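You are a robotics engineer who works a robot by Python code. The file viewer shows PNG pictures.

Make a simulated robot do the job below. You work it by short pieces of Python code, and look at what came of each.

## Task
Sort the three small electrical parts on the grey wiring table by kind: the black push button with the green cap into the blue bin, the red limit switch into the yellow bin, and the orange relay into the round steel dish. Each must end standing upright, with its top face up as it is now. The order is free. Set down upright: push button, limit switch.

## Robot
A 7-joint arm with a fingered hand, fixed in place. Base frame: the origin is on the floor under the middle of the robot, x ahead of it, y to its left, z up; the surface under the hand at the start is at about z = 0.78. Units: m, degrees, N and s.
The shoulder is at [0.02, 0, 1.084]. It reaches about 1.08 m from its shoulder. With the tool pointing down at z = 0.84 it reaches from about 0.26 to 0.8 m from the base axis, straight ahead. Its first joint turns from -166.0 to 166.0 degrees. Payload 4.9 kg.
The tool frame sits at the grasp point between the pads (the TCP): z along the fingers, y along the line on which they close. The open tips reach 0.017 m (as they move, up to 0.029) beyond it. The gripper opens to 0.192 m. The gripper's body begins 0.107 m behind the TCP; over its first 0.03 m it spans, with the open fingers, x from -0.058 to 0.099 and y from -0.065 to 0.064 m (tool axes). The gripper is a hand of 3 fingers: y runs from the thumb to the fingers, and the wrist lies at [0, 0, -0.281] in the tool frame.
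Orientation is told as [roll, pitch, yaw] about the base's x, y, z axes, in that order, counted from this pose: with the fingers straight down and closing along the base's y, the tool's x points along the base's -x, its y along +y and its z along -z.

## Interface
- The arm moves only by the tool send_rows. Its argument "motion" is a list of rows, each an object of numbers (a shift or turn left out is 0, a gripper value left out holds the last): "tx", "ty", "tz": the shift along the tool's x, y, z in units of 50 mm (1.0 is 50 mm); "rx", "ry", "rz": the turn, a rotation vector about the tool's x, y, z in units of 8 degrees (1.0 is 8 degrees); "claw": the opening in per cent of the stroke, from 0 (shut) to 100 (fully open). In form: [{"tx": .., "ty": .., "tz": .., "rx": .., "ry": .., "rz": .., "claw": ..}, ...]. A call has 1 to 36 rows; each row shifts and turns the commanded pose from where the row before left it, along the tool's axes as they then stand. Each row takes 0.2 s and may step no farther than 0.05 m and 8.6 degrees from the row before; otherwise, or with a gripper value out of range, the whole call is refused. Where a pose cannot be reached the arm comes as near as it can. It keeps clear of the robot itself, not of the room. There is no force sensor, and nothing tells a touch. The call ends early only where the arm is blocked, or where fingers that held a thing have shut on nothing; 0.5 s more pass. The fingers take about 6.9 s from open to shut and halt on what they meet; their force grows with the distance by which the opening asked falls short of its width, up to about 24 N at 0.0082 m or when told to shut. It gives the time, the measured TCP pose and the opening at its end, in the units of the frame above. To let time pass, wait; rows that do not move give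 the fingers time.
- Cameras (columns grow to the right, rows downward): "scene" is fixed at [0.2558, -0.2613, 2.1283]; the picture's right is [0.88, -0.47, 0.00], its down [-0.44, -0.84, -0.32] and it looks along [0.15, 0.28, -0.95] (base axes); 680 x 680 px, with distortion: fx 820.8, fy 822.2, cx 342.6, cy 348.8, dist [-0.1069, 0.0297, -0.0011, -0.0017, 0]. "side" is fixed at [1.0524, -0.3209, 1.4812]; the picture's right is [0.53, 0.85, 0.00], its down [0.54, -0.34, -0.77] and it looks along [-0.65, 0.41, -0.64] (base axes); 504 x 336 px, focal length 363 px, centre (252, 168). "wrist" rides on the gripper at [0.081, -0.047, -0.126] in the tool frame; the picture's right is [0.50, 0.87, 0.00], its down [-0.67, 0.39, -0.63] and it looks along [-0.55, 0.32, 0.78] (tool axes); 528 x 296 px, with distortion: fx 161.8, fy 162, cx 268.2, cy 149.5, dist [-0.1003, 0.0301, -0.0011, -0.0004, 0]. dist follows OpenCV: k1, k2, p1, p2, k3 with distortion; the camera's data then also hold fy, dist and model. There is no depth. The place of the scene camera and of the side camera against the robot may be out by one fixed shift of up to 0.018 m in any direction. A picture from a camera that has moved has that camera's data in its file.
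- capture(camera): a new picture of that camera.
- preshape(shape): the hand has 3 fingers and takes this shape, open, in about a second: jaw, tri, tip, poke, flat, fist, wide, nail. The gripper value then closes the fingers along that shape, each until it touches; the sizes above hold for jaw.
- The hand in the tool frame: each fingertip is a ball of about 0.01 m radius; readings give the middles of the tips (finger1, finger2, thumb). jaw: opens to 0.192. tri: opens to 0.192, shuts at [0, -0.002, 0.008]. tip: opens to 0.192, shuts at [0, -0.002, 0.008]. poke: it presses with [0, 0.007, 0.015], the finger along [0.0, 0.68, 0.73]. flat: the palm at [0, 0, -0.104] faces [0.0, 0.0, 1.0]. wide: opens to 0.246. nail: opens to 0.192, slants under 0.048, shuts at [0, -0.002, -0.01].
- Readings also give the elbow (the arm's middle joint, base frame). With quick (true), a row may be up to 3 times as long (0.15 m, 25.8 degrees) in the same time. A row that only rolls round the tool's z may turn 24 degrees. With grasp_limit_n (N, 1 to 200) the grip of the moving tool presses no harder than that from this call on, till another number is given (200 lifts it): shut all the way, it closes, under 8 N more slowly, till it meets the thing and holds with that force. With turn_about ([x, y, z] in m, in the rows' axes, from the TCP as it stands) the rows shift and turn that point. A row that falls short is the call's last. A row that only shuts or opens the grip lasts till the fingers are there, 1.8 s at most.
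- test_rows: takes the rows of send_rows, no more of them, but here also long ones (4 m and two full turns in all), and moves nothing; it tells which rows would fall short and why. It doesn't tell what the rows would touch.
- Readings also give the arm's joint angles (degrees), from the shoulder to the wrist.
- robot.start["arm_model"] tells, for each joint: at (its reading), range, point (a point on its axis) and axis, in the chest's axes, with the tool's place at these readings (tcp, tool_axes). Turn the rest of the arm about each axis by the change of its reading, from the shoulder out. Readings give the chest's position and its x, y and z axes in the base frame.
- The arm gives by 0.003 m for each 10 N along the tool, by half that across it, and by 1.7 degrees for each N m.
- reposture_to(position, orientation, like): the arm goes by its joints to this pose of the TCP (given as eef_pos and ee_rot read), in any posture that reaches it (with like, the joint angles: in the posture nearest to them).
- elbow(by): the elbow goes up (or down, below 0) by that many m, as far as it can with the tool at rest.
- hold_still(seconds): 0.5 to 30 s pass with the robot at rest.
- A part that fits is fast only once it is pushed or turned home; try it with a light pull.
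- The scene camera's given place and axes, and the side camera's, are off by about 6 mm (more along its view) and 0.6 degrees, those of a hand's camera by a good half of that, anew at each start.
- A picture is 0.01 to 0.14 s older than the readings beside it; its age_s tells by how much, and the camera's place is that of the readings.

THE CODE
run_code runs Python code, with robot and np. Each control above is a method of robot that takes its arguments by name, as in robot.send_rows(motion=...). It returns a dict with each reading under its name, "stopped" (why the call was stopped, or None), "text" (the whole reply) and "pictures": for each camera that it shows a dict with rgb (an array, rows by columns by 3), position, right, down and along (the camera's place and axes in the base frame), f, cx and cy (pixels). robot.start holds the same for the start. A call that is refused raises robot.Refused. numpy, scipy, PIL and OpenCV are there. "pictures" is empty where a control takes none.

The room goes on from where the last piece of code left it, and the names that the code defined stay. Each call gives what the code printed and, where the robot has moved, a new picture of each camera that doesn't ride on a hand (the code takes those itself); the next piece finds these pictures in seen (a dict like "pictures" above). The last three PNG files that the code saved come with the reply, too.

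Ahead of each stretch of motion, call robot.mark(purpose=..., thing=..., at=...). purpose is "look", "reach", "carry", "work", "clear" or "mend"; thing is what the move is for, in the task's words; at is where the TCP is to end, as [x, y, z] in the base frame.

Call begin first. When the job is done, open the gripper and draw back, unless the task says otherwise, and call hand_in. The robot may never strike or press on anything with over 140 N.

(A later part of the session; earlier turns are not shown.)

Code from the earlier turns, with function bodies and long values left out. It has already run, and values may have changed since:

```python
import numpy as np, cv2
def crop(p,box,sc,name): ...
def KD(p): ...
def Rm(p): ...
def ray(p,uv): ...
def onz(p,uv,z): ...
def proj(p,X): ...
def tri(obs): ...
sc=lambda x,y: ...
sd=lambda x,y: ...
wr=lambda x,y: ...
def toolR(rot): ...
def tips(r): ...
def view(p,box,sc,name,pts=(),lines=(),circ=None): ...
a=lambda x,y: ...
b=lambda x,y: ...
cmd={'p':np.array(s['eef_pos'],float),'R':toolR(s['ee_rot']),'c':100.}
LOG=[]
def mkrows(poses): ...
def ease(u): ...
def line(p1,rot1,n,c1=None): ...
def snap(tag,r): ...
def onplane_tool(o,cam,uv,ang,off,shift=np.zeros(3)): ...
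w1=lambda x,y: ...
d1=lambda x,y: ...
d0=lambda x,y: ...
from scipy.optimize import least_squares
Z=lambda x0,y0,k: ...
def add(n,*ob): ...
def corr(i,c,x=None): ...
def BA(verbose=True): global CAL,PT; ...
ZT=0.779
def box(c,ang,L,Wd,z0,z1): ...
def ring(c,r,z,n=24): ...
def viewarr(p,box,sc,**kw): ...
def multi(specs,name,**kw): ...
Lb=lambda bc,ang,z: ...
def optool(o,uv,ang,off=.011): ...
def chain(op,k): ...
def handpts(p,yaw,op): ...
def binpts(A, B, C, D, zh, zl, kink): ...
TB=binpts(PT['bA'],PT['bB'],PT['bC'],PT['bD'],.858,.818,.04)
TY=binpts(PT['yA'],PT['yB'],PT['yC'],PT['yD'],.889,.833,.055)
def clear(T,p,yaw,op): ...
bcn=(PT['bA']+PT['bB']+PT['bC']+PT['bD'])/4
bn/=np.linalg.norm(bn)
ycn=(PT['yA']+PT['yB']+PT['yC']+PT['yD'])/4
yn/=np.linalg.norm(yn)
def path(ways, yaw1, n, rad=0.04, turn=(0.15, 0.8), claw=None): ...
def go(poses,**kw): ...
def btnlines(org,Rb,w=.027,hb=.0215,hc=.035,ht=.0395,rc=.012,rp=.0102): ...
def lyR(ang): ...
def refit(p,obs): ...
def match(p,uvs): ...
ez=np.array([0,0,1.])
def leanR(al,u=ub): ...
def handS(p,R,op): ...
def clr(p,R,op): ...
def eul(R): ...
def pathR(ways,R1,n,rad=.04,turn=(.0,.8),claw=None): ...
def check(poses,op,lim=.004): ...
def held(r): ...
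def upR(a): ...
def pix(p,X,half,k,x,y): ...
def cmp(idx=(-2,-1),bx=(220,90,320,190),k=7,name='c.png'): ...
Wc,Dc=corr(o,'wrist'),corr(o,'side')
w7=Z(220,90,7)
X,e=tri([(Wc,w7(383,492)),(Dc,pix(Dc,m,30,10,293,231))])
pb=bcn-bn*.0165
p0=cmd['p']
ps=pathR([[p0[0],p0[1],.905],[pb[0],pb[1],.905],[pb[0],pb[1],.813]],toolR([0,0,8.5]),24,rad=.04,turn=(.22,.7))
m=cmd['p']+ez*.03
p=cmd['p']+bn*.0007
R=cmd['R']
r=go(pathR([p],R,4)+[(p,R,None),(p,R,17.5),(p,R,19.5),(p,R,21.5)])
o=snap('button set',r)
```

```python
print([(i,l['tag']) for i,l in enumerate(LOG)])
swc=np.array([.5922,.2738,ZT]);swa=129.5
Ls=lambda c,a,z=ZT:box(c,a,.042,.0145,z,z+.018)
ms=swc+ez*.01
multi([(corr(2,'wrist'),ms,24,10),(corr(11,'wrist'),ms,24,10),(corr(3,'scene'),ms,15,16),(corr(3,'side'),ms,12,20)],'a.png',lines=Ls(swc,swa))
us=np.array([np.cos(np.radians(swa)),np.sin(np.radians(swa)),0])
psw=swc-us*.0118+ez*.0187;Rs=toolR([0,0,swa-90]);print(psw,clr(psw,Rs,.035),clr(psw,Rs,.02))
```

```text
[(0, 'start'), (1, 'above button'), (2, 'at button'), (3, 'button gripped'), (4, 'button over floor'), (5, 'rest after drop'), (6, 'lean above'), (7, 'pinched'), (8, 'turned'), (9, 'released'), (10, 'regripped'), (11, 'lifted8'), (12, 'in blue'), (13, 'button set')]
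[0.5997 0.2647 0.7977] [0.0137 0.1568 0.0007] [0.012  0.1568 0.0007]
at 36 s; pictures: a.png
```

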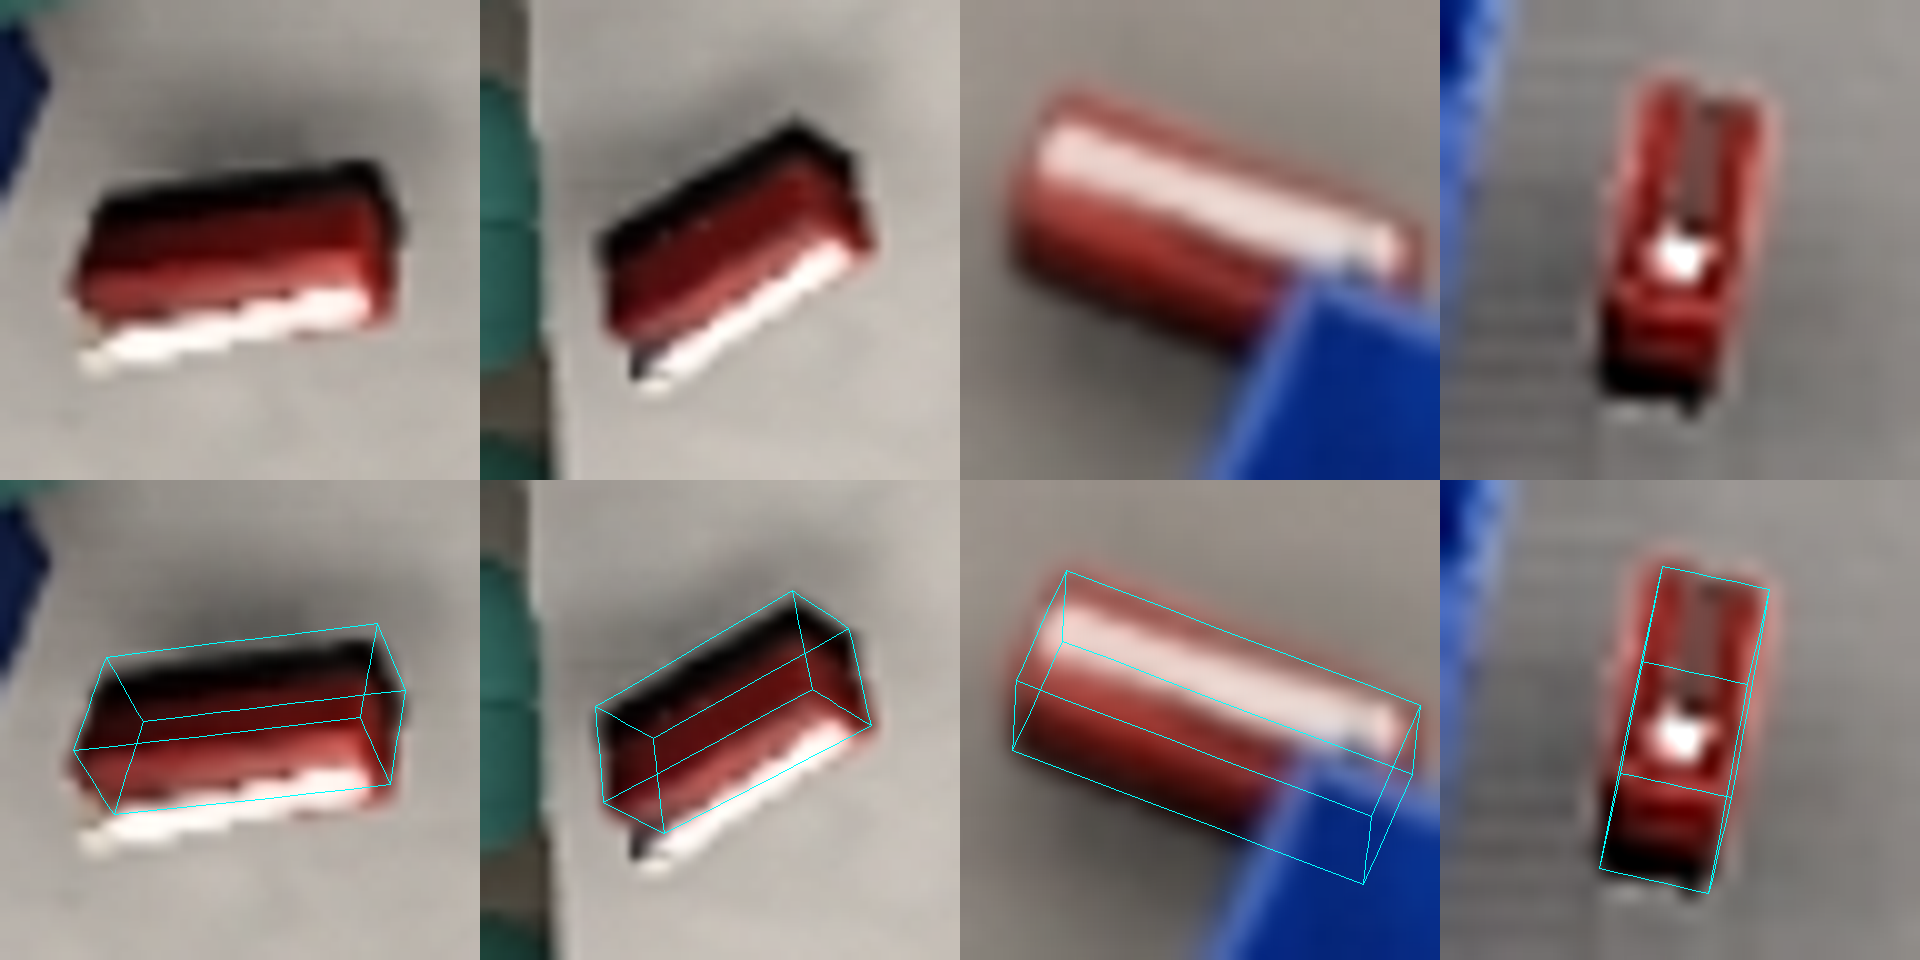

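```python
p0=cmd['p']
ps=pathR([[p0[0],p0[1],.902],[psw[0],psw[1],.902],[psw[0],psw[1],.826]],Rs,20,rad=.03,turn=(.36,.68),claw=(18.5,.4,.7))
assert check(ps,.03,.003)
print(np.array([np.r_[p,eul(R)[2],clr(p,R,.04)[0]] for p,R,c in ps]))
robot.mark(purpose='reach',thing='red limit switch',at=[float(v) for v in psw])
r=go(ps)
o=snap('above switch',r);T=tips(r)
multi([(corr(o,'wrist'),ms,60,4),(corr(o,'scene'),ms,48,5),(corr(o,'side'),ms+ez*.03,40,6)],'a.png',lines=Ls(swc,swa),pts=T,circ=.01)
view(corr(o,'wrist'),(0,0,528,296),2.5,'b.png',pts=[PT['bA'],PT['bB'],PT['sp1']])
```

```text
max step 0.49 0.94 clear [0.0037 0.098  0.0064] [0 2 0]
every row is in reach
fingertips at the last pose, as now bent (base frame): [[0.571, 0.259, 0.819], [0.611, 0.292, 0.819], [0.618, 0.242, 0.819]]
[[ 0.5774  0.1086  0.8034  8.5     0.0041]
 [ 0.5774  0.1086  0.8091  8.5     0.0057]
 [ 0.5774  0.1086  0.8185  8.5     0.0085]
 [ 0.5774  0.1086  0.8312  8.5     0.0111]
 [ 0.5774  0.1086  0.8471  8.5     0.0142]
 [ 0.5774  0.1086  0.8657  8.5     0.0218]
 [ 0.5777  0.1109  0.8863  8.5     0.0344]
 [ 0.58    0.127   0.9006  9.6799  0.0431]
 [ 0.5834  0.1504  0.902  14.1669  0.0332]
 [ 0.5868  0.1745  0.902  20.9761  0.0266]
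 [ 0.5903  0.1987  0.902  28.4994  0.0274]
 [ 0.5936  0.2222  0.902  34.9602  0.0261]
 [ 0.5968  0.2445  0.9011 38.8326  0.0266]
 [ 0.5992  0.2609  0.8896 39.5     0.0219]
 [ 0.5997  0.2647  0.8716 39.5     0.0151]
 [ 0.5997  0.2647  0.8557 39.5     0.0144]
 [ 0.5997  0.2647  0.843  39.5     0.0144]
 [ 0.5997  0.2647  0.8336 39.5     0.0144]
 [ 0.5997  0.2647  0.8279 39.5     0.0144]
 [ 0.5997  0.2647  0.826  39.5     0.0144]]
time_s: 40.4
eef_pos: [0.6004, 0.2639, 0.8257]
ee_rot: [-0.2, -0.4, 39.6]
opening: 0.0356
shape: jaw
fingertips: [[0.0239, 0.0144, 0.0082], [-0.0242, 0.0138, 0.0084], [-0.0002, -0.027, 0.0067]]
joint angles: [-30.6, 32.3, 20.2, 72.3, 0.0, 54.9, -99.0]
elbow: [0.2481, 0.1325, 1.3144]
joints allow a turn about the tool's z of: [270.0, -70.0]
 stopped: None | cmd [0.5997 0.2647 0.826 ]
at 40 s; pictures: scene, side, a.png, b.png
```

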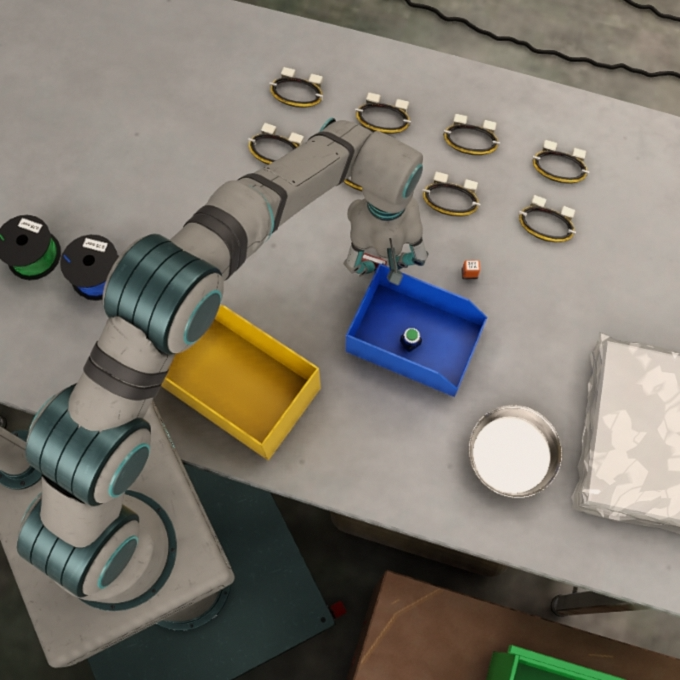

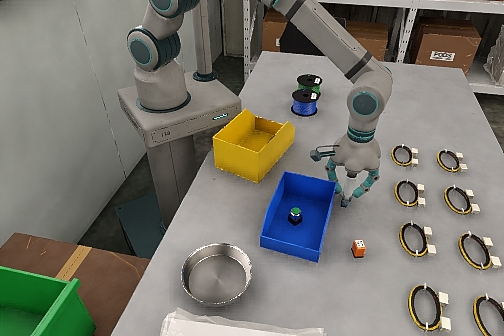

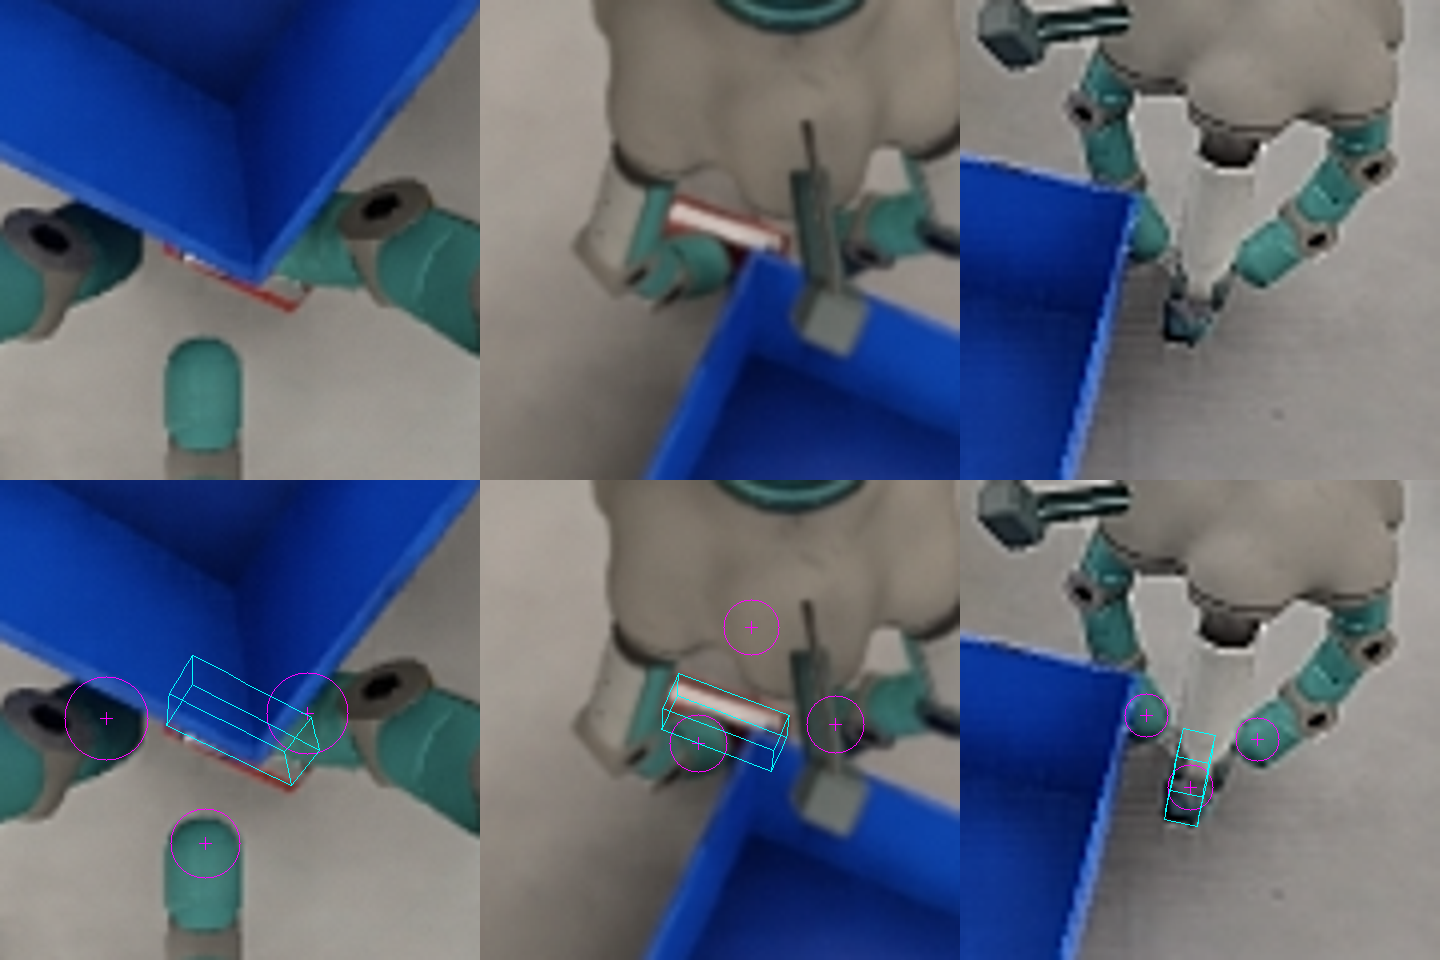

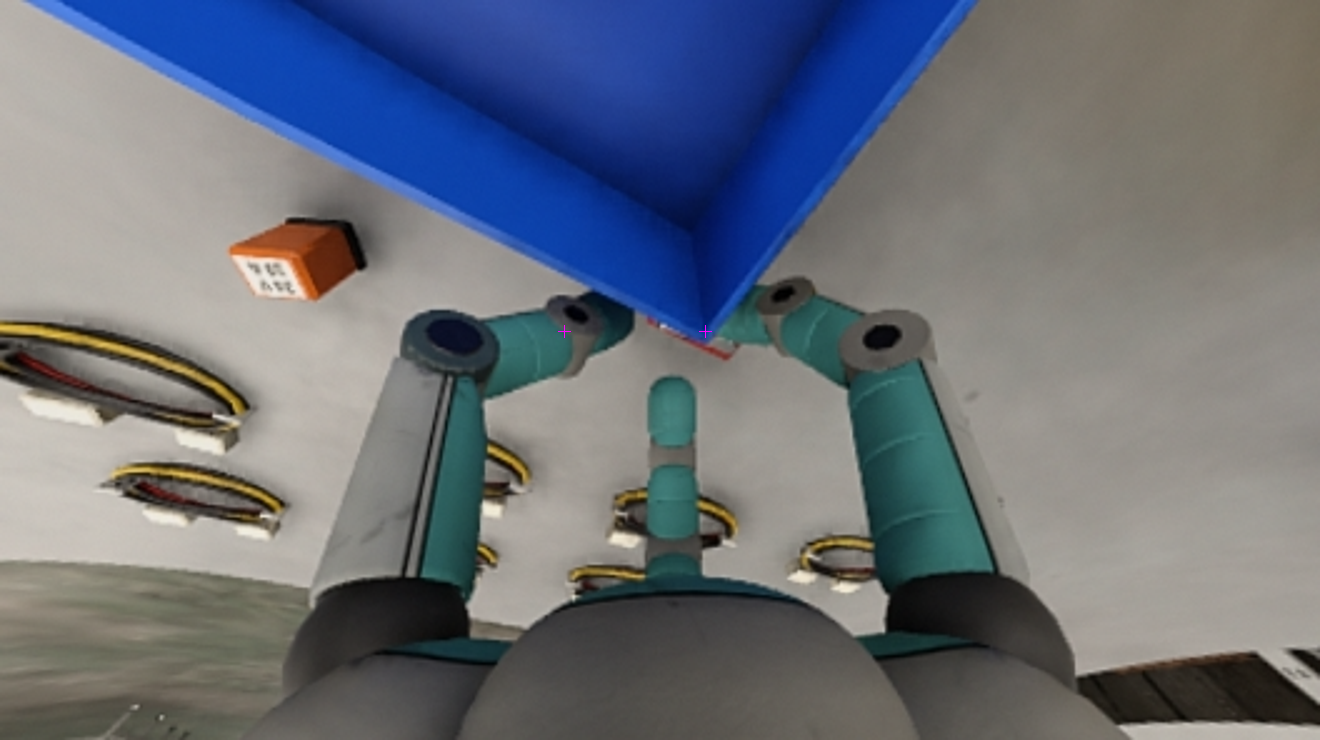

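```python
p=psw.copy();p[2]=.7980
r=go(pathR([p],Rs,6)+[(p,Rs,7.0)])
o=snap('switch gripped',r);T=tips(r)
multi([(corr(o,'wrist'),ms,60,4),(corr(o,'scene'),ms,30,8),(corr(o,'side'),ms+ez*.01,24,10)],'a.png',lines=Ls(swc,swa),pts=T,circ=.01)
print((T-swc)@upR(swa))
```

```text
time_s: 42.5
eef_pos: [0.5994, 0.2646, 0.798]
ee_rot: [-0.2, -0.4, 39.6]
opening: 0.0234
shape: jaw
fingertips: [[0.0145, 0.0083, 0.0064], [-0.0153, 0.0079, 0.0058], [0.0003, -0.018, 0.0056]]
joint angles: [-30.7, 34.3, 21.2, 71.8, 0.0, 52.4, -98.9]
elbow: [0.2544, 0.1392, 1.3047]
joints allow a turn about the tool's z of: [270.0, -70.0]
 stopped: None | cmd [0.5997 0.2647 0.798 ]
[[-0.0034  0.0148  0.0125]
 [-0.0038 -0.015   0.0133]
 [-0.0297  0.0005  0.0135]]
at 43 s; pictures: scene, side, a.png
```

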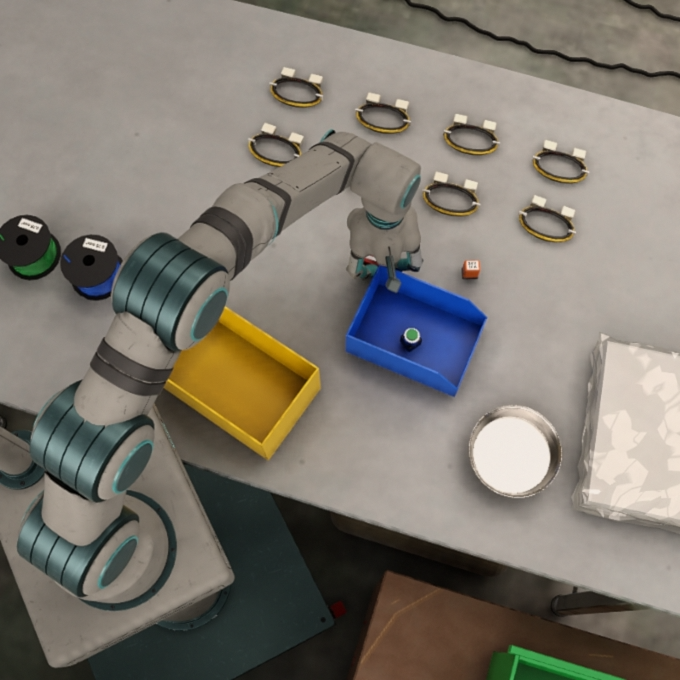

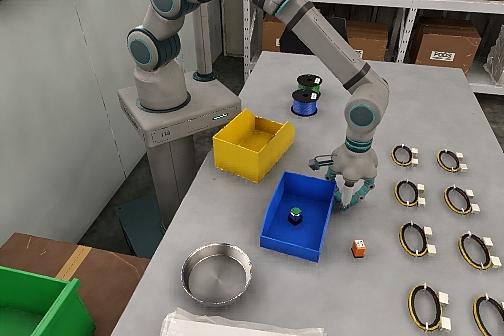

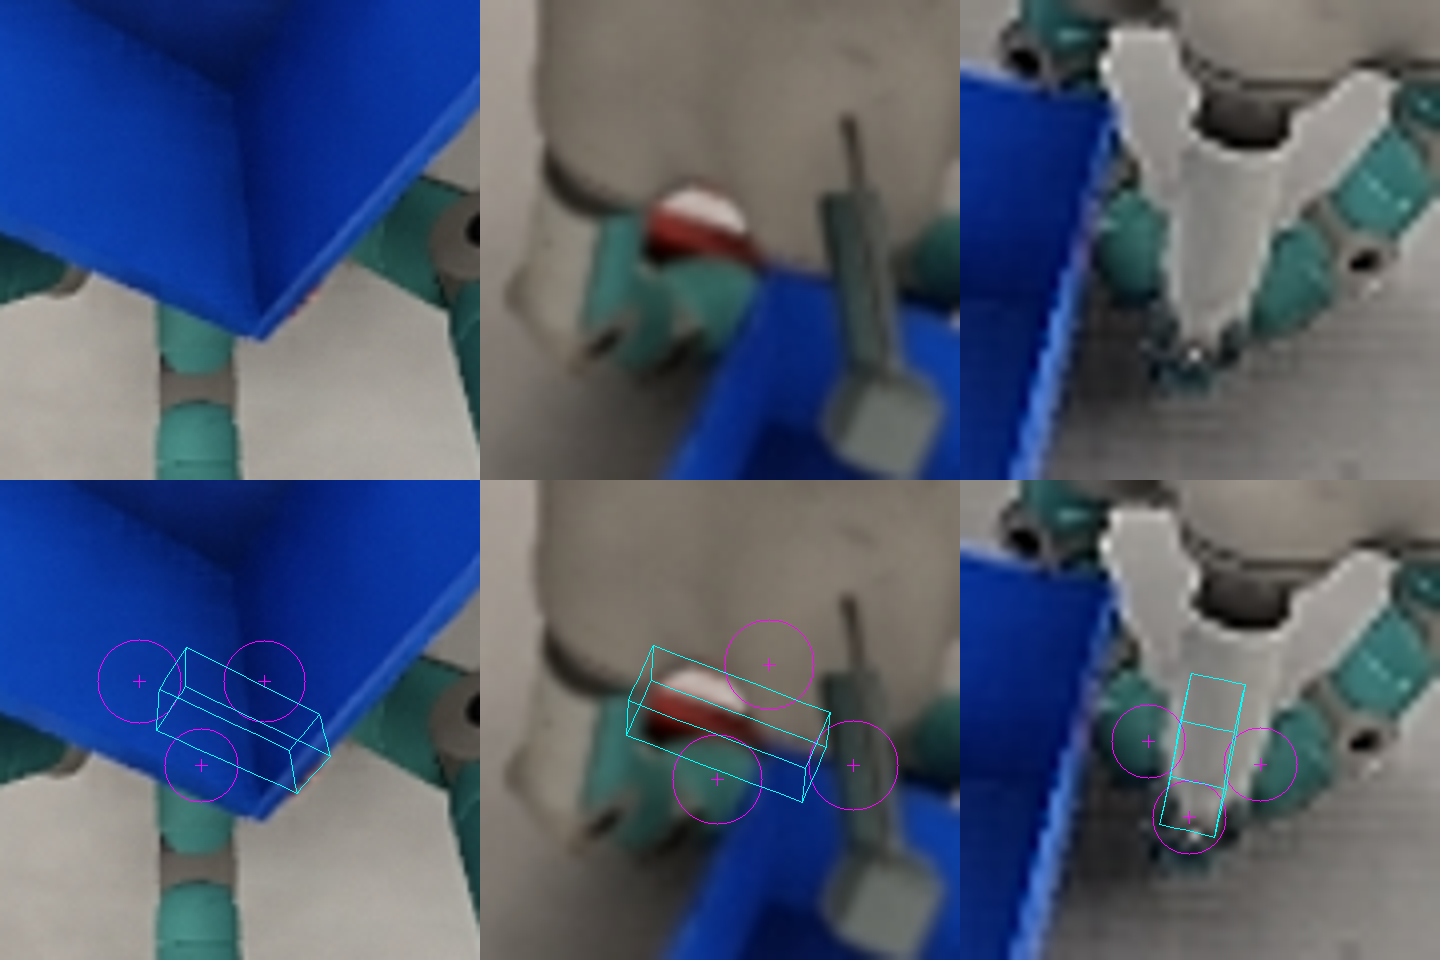

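```python
for yaw,sg in[(57.6,1),(-2.4,-1)]:
    for off in[.012,.015,.017]:
        p=ycn+yn*off*sg;p[2]=.80;print(yaw,off,p,clear(TY,p,yaw,.02),clear(TY,p,yaw,.034),clr(p,toolR([0,0,yaw]),.034))
py=ycn+yn*.016
robot.mark(purpose='carry',thing='red limit switch',at=[float(py[0]),float(py[1]),0.80])
r=go(pathR([cmd['p']+ez*.012],Rs,6))
o=snap('switch lifted',r);T=tips(r)
multi([(corr(o,'wrist'),ms+ez*.012,60,4),(corr(o,'scene'),ms,30,8),(corr(o,'side'),ms+ez*.01,24,10)],'a.png',lines=Ls(swc,swa,ZT+.013),pts=T,circ=.01)
```

```text
57.6 0.012 [0.2934 0.1925 0.8   ] [0.0108, 0.0174, 0.0177] [0.0064, 0.0152, 0.0157] [0.1112 0.0059 0.003 ]
57.6 0.015 [0.296  0.1939 0.8   ] [0.0138, 0.0144, 0.0147] [0.0094, 0.0122, 0.0127] [0.1086 0.0089 0.003 ]
57.6 0.017 [0.2978 0.1948 0.8   ] [0.0158, 0.0124, 0.0127] [0.0114, 0.0102, 0.0107] [0.1068 0.0097 0.003 ]
-2.4 0.012 [0.2721 0.1814 0.8   ] [0.0181, 0.0108, 0.017] [0.0159, 0.0064, 0.0149] [0.1418 0.0059 0.003 ]
-2.4 0.015 [0.2695 0.18   0.8   ] [0.0151, 0.0138, 0.014] [0.0129, 0.0094, 0.0119] [0.1437 0.0089 0.003 ]
-2.4 0.017 [0.2677 0.1791 0.8   ] [0.0131, 0.0158, 0.012] [0.0109, 0.0114, 0.0099] [0.145  0.0094 0.003 ]
time_s: 44.0
eef_pos: [0.5996, 0.2655, 0.8099]
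ee_rot: [-0.2, -0.4, 39.6]
opening: 0.0232
shape: jaw
fingertips: [[0.0145, 0.0083, 0.0064], [-0.0153, 0.0079, 0.0058], [0.0003, -0.018, 0.0056]]
joint angles: [-30.7, 33.3, 20.8, 72.1, 0.0, 53.4, -98.9]
elbow: [0.2519, 0.1361, 1.3102]
joints allow a turn about the tool's z of: [270.0, -70.0]
 stopped: None | cmd [0.5997 0.2647 0.81  ]
at 44 s; pictures: scene, side, a.png
```

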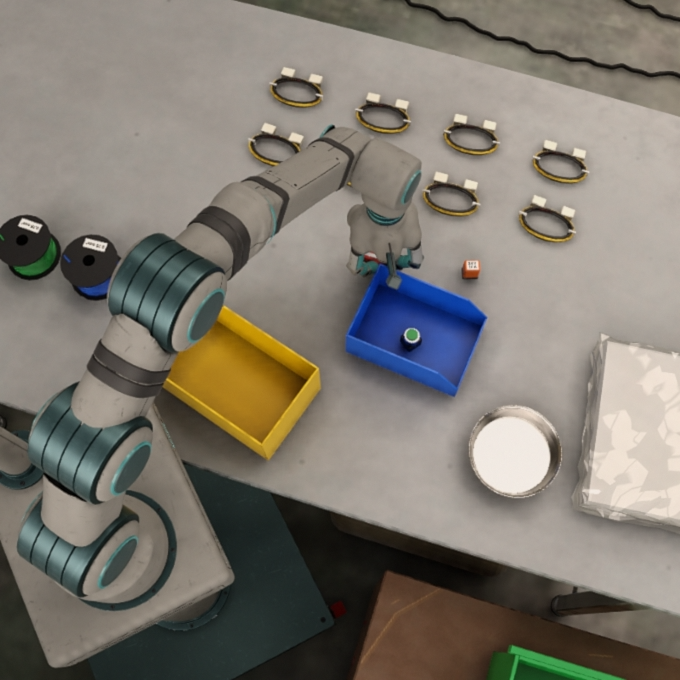

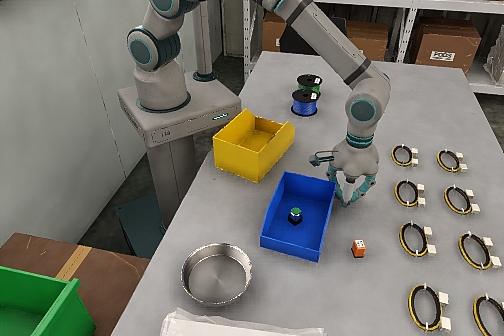

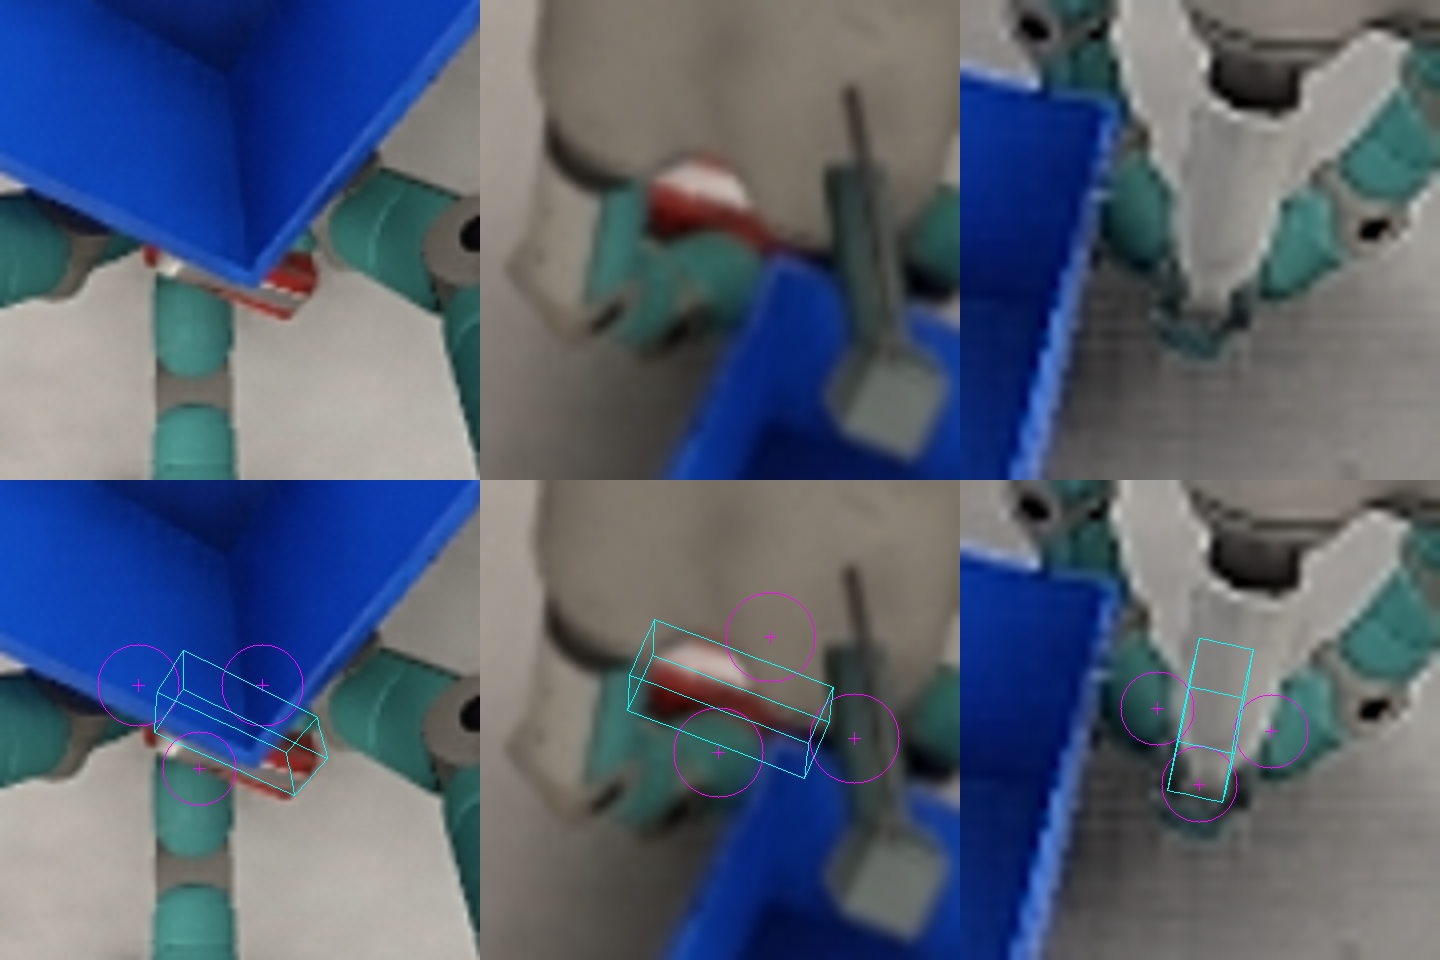

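```python
p0=cmd['p'];Ry=toolR([0,0,57.6])
ps=pathR([[p0[0],p0[1],.938],[py[0],py[1],.938],[py[0],py[1],.811]],Ry,28,rad=.045,turn=(.33,.62))
assert check(ps,.02,.008)
r=go(ps)
o=snap('in yellow',r);T=tips(r)
def swpose(r): 
    R=toolR(r['ee_rot']);return np.array(r['eef_pos'])+R@np.array([0,.0105,.0175])
c=swpose(r);m=c+ez*.01
multi([(corr(o,'wrist'),m,48,5),(corr(o,'scene'),m+ez*.04,80,3),(corr(o,'side'),m+ez*.06,48,5)],'a.png',lines=Ls(c,147.6,c[2]),pts=T,circ=.01)
view(corr(o,'wrist'),(0,0,528,296),2.5,'b.png',lines=[(PT[a_],PT[b_]) for a_,b_ in[('yA','yE'),('yB','yF')]])
```

```text
max step 0.6 0.43 clear [0.012  0.0129 0.014 ] [ 0 25 27]
every row is in reach
fingertips at the last pose, as now bent (base frame): [[0.282, 0.186, 0.805], [0.298, 0.211, 0.805], [0.312, 0.184, 0.805]]
time_s: 50.1
eef_pos: [0.2971, 0.1946, 0.811]
ee_rot: [0.2, -0.2, 57.7]
opening: 0.0229
shape: jaw
fingertips: [[0.0148, 0.0098, 0.0055], [-0.0153, 0.0095, 0.0059], [0.0003, -0.018, 0.0056]]
joint angles: [-46.4, -13.6, 34.0, 124.7, 0.3, 34.8, -101.4]
elbow: [0.0588, 0.0448, 1.4187]
joints allow a turn about the tool's z of: [270.0, -70.0]
 stopped: None | cmd [0.2969 0.1944 0.811 ]
at 50 s; pictures: scene, side, a.png, b.png
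```

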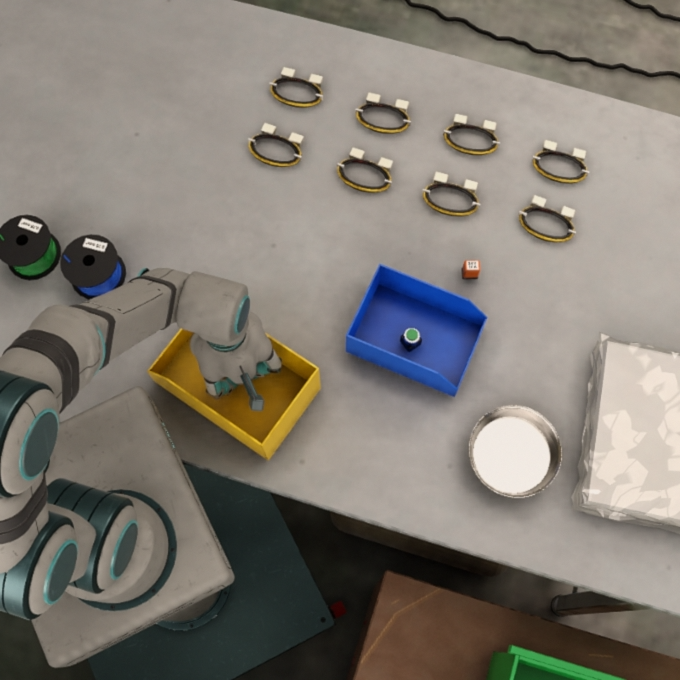

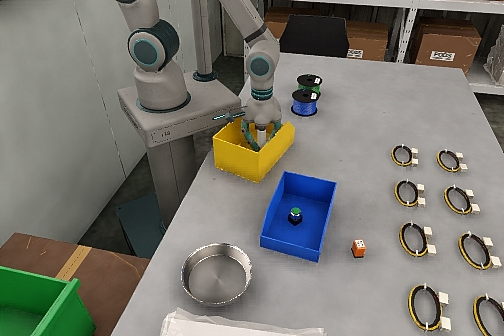

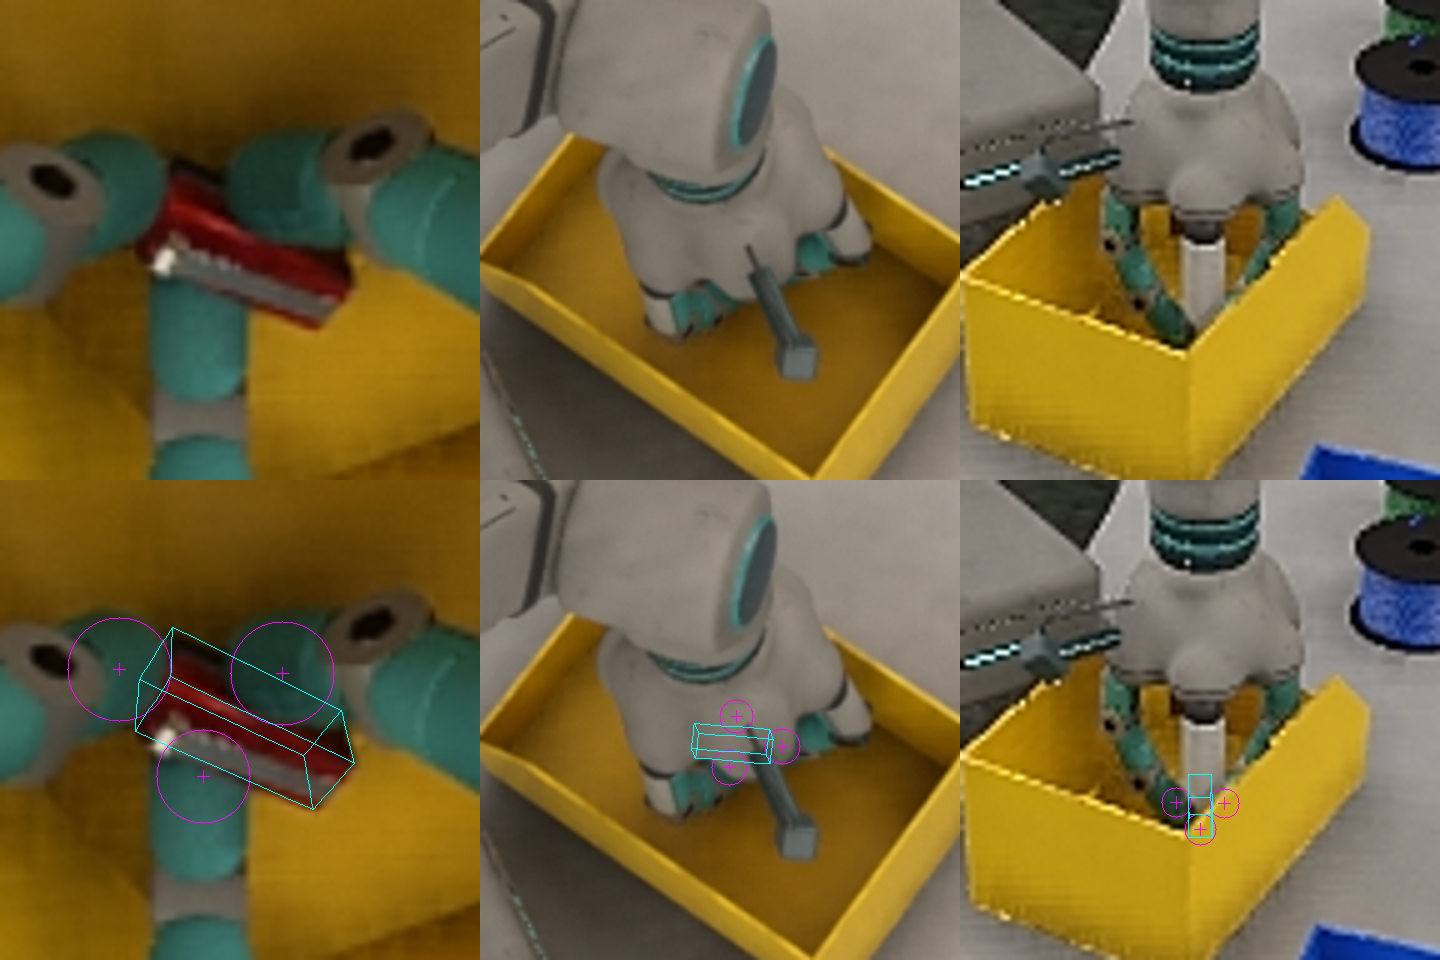

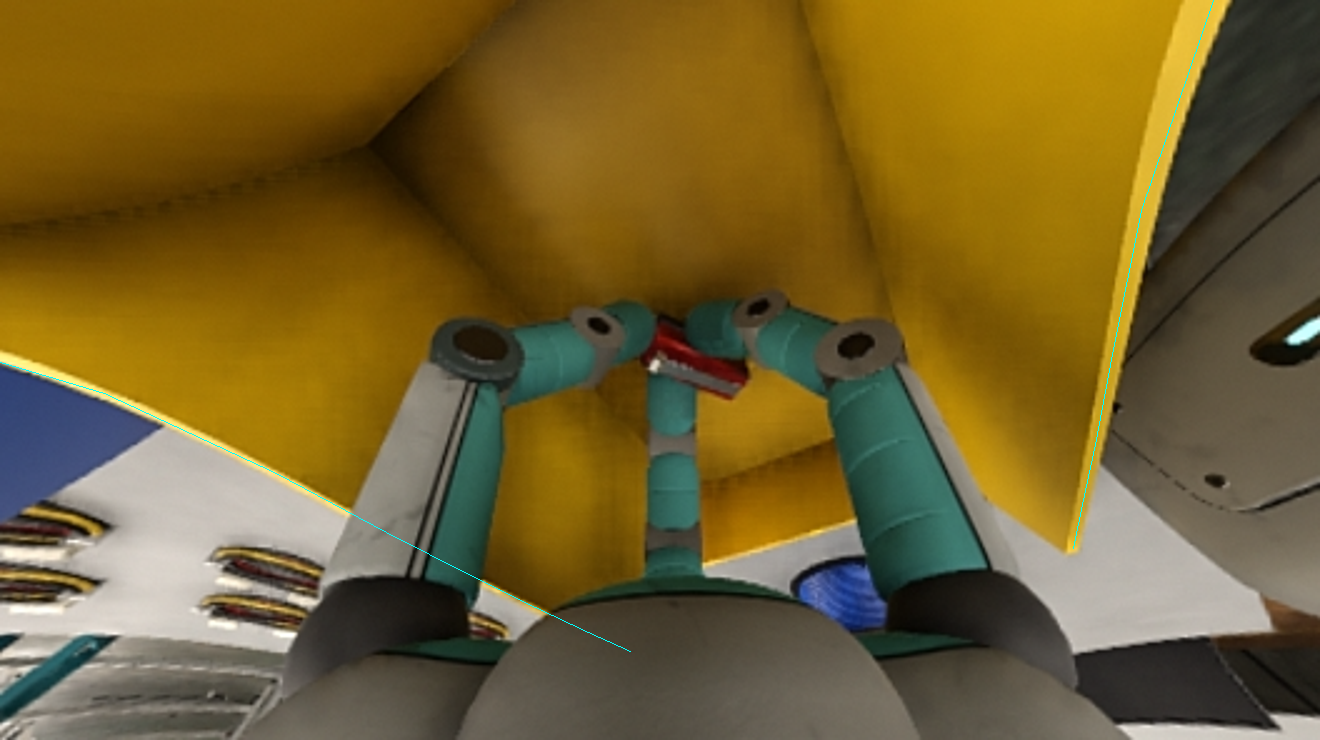

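```python
Wc=corr(o,'wrist')
for z in(.779,.782,.785): print(z,onz(Wc,wr(369,145),z)-PT['yB'])
p=cmd['p'].copy();p[2]=.8004
r=go(pathR([p],Ry,4)+[(p,Ry,None),(p,Ry,10),(p,Ry,12.5),(p,Ry,15),(p,Ry,17.5)])
o=snap('switch set',r);T=tips(r)
cmp()
view(corr(o,'scene'),(455,390,575,510),8,'a.png');view(corr(o,'side'),(170,230,270,320),10,'b.png')
```

```text
0.779 [-0.0019  0.0019 -0.1091]
0.782 [-0.0039  0.0016 -0.1061]
0.785 [-0.006   0.0013 -0.1031]
time_s: 52.4
eef_pos: [0.2983, 0.1932, 0.8006]
ee_rot: [0.2, -0.2, 57.7]
opening: 0.0328
shape: jaw
fingertips: [[0.0193, 0.0104, 0.0056], [-0.0186, 0.0116, 0.0057], [-0.0007, -0.0229, 0.0064]]
joint angles: [-46.4, -10.9, 32.6, 125.5, 0.3, 32.7, -101.5]
elbow: [0.0683, 0.0519, 1.4144]
joints allow a turn about the tool's z of: [270.0, -70.0]
 stopped: None | cmd [0.2969 0.1944 0.8004]
at 52 s; pictures: scene, side, c.png, a.png, b.png
```

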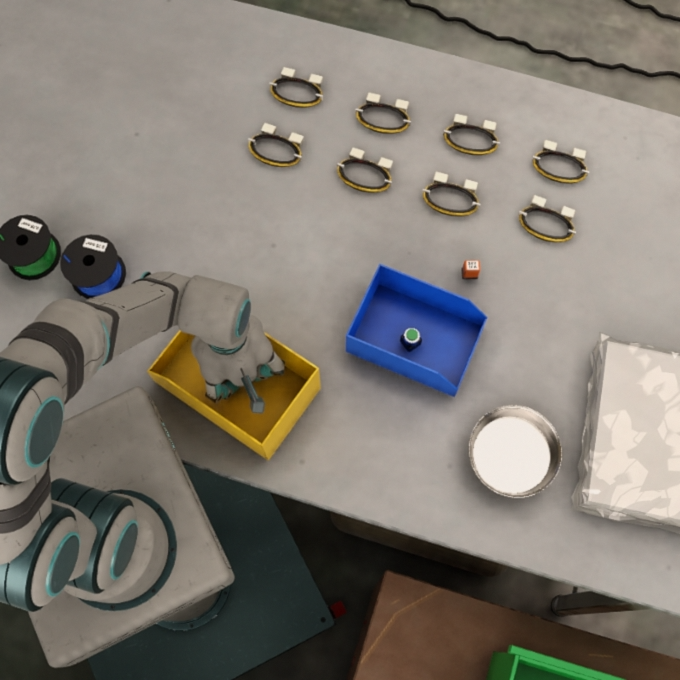

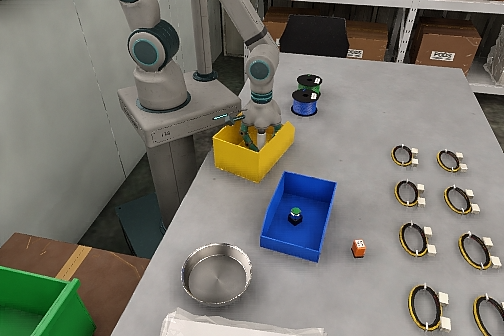

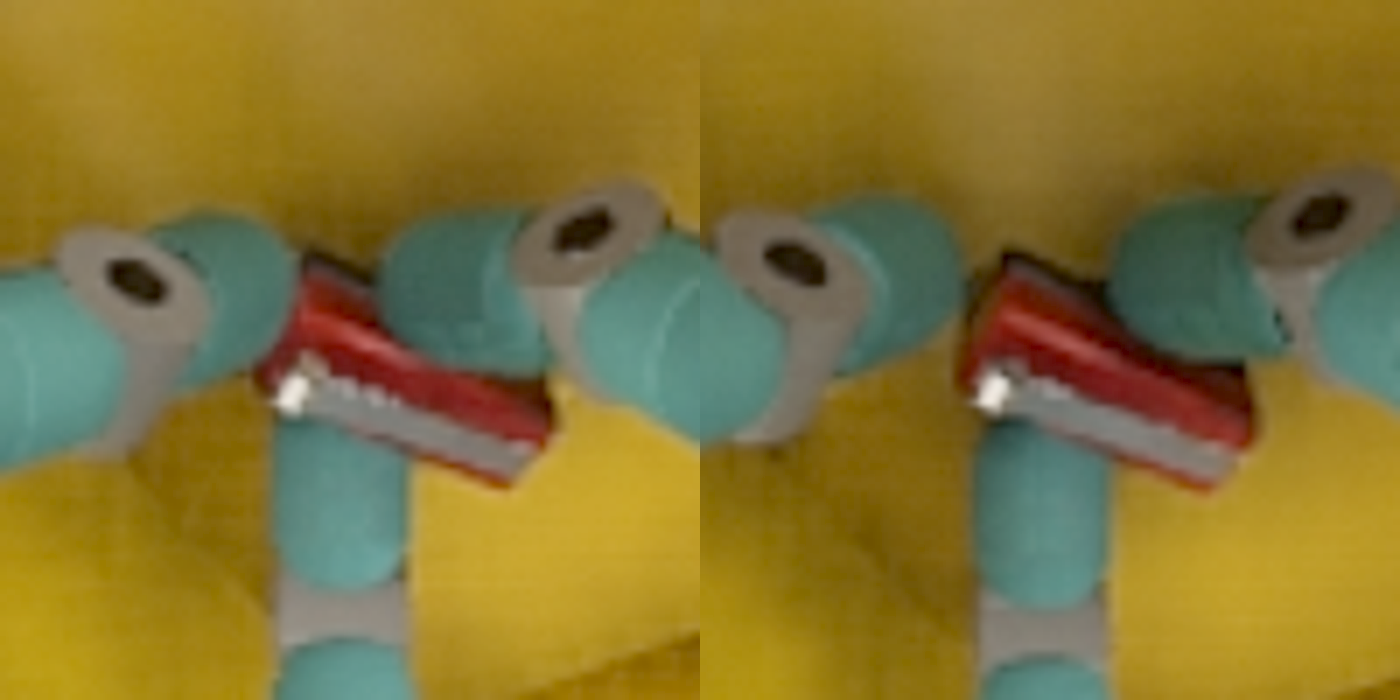

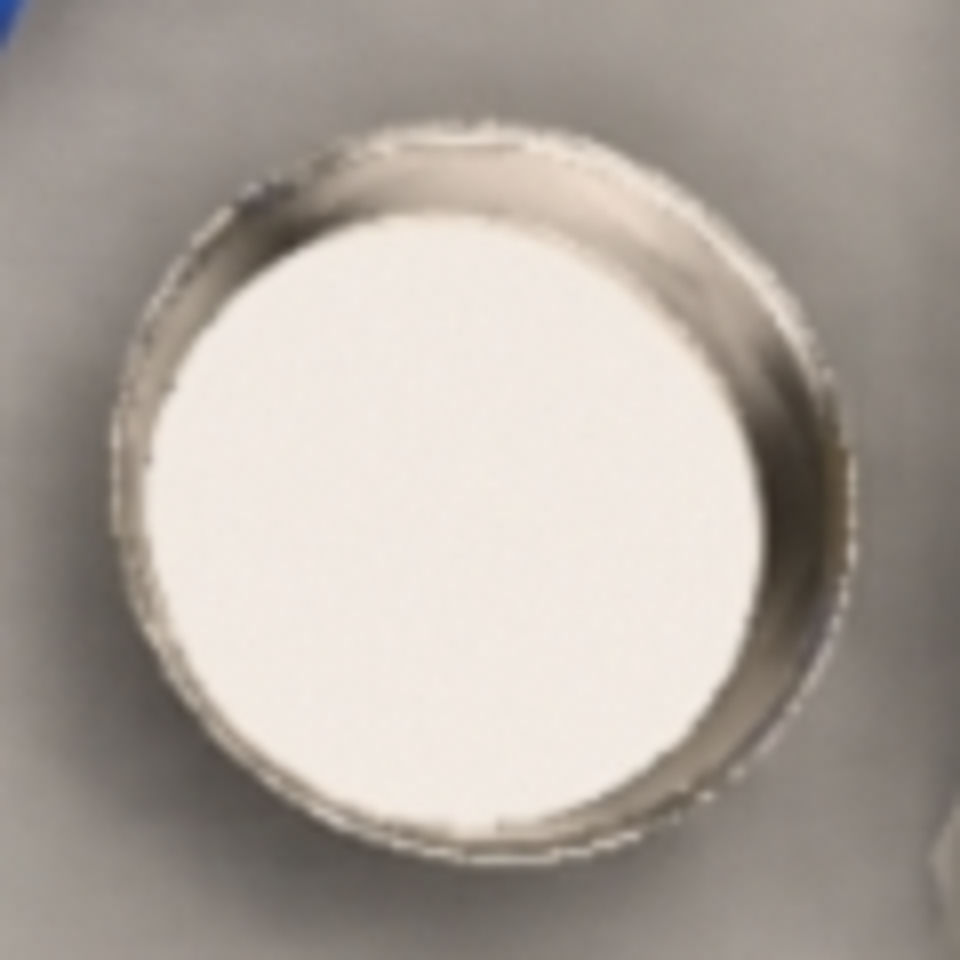

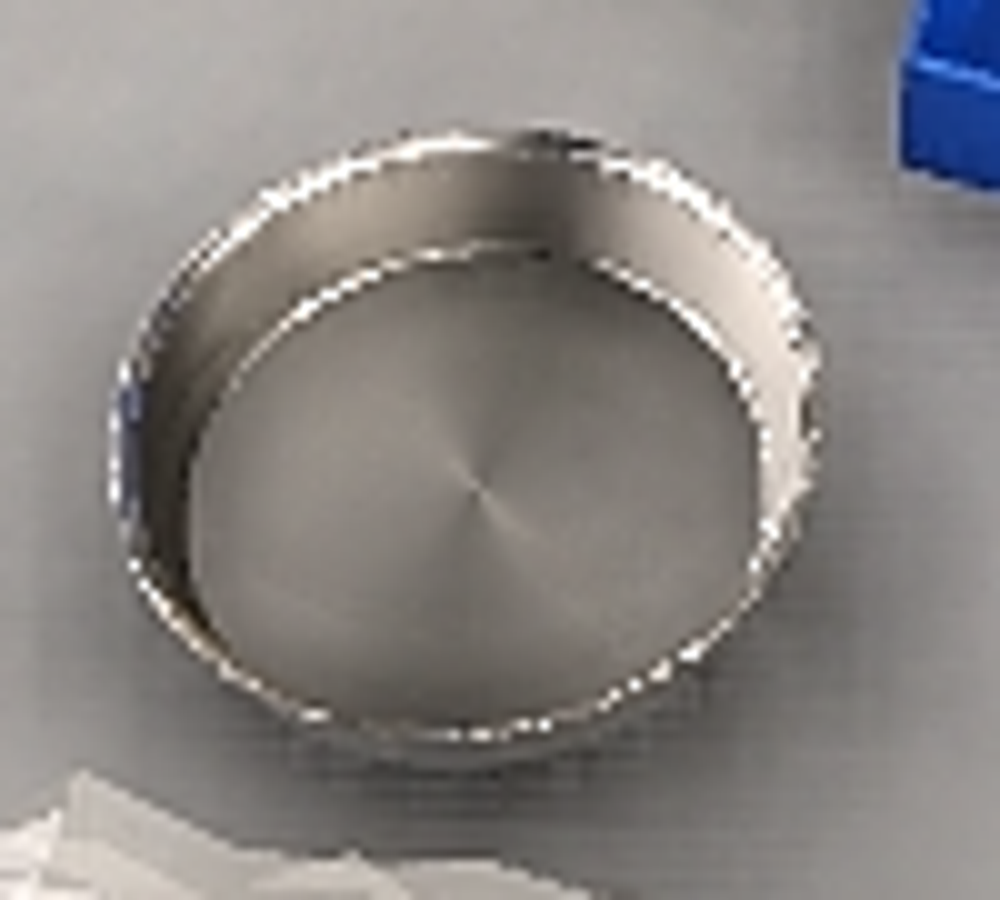

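```python
Sc,Dc=corr(o,'scene'),corr(o,'side');za,zb=Z(455,390,8),Z(170,230,10)
dc,e=tri([(Sc,za(454,521)),(Dc,zb(477,490))]);print('dish floor centre',dc,e)
def fr(v):
    res=[]
    for p_,z_,uvs in[(Sc,za,[(470,122),(112,470),(510,862),(857,510),(735,228),(215,745),(740,775),(215,222)]),(Dc,zb,[(470,135),(113,460),(470,738),(820,400),(265,195),(720,205),(225,675),(695,660)])]:
        res+=[np.linalg.norm(onz(p_,z_(*uv),v[2])[:2]-v[:2])-v[3] for uv in uvs]
    return res
sol=least_squares(fr,[dc[0],dc[1],.81,.07]);print('rim',sol.x,np.abs(sol.fun).max())
rc=PT['relay'].copy();rc[2]=ZT;ra=-28
Lr=lambda c,a:box(c,a,.027,.021,c[2],c[2]+.036)
mr=rc+ez*.018
multi([(corr(14,'wrist'),mr,40,6),(Sc,mr,15,16),(Dc,mr,12,20)],'a.png',lines=Lr(rc,ra))
ur=upR(ra)[:,0];pr=rc+ur*.008+ez*.028;Rr=toolR([0,0,ra+90]);print(pr,clr(pr,Rr,.042))
p0=cmd['p']
ps=pathR([[p0[0],p0[1],.935],[pr[0],pr[1],.915],[pr[0],pr[1],.842]],Rr,26,rad=.04,turn=(.35,.75),claw=(21.5,.4,.7))
print(check(ps,.034))
```

```text
dish floor centre [ 0.628  -0.1344  0.7894] [0.0008, 0.0008]
rim [ 0.6287 -0.1343  0.8187  0.0754] 0.0017027867279524045
[0.7412 0.1754 0.807 ] [0.0053 0.2668 0.01  ]
max step 0.75 0.08 clear [0.0166 0.0099 0.0057] [25  0  0]
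every row is in reach
fingertips at the last pose, as now bent (base frame): [[0.723, 0.163, 0.836], [0.741, 0.197, 0.836], [0.762, 0.164, 0.836]]
True
at 52 s; pictures: scene, side, a.png
```

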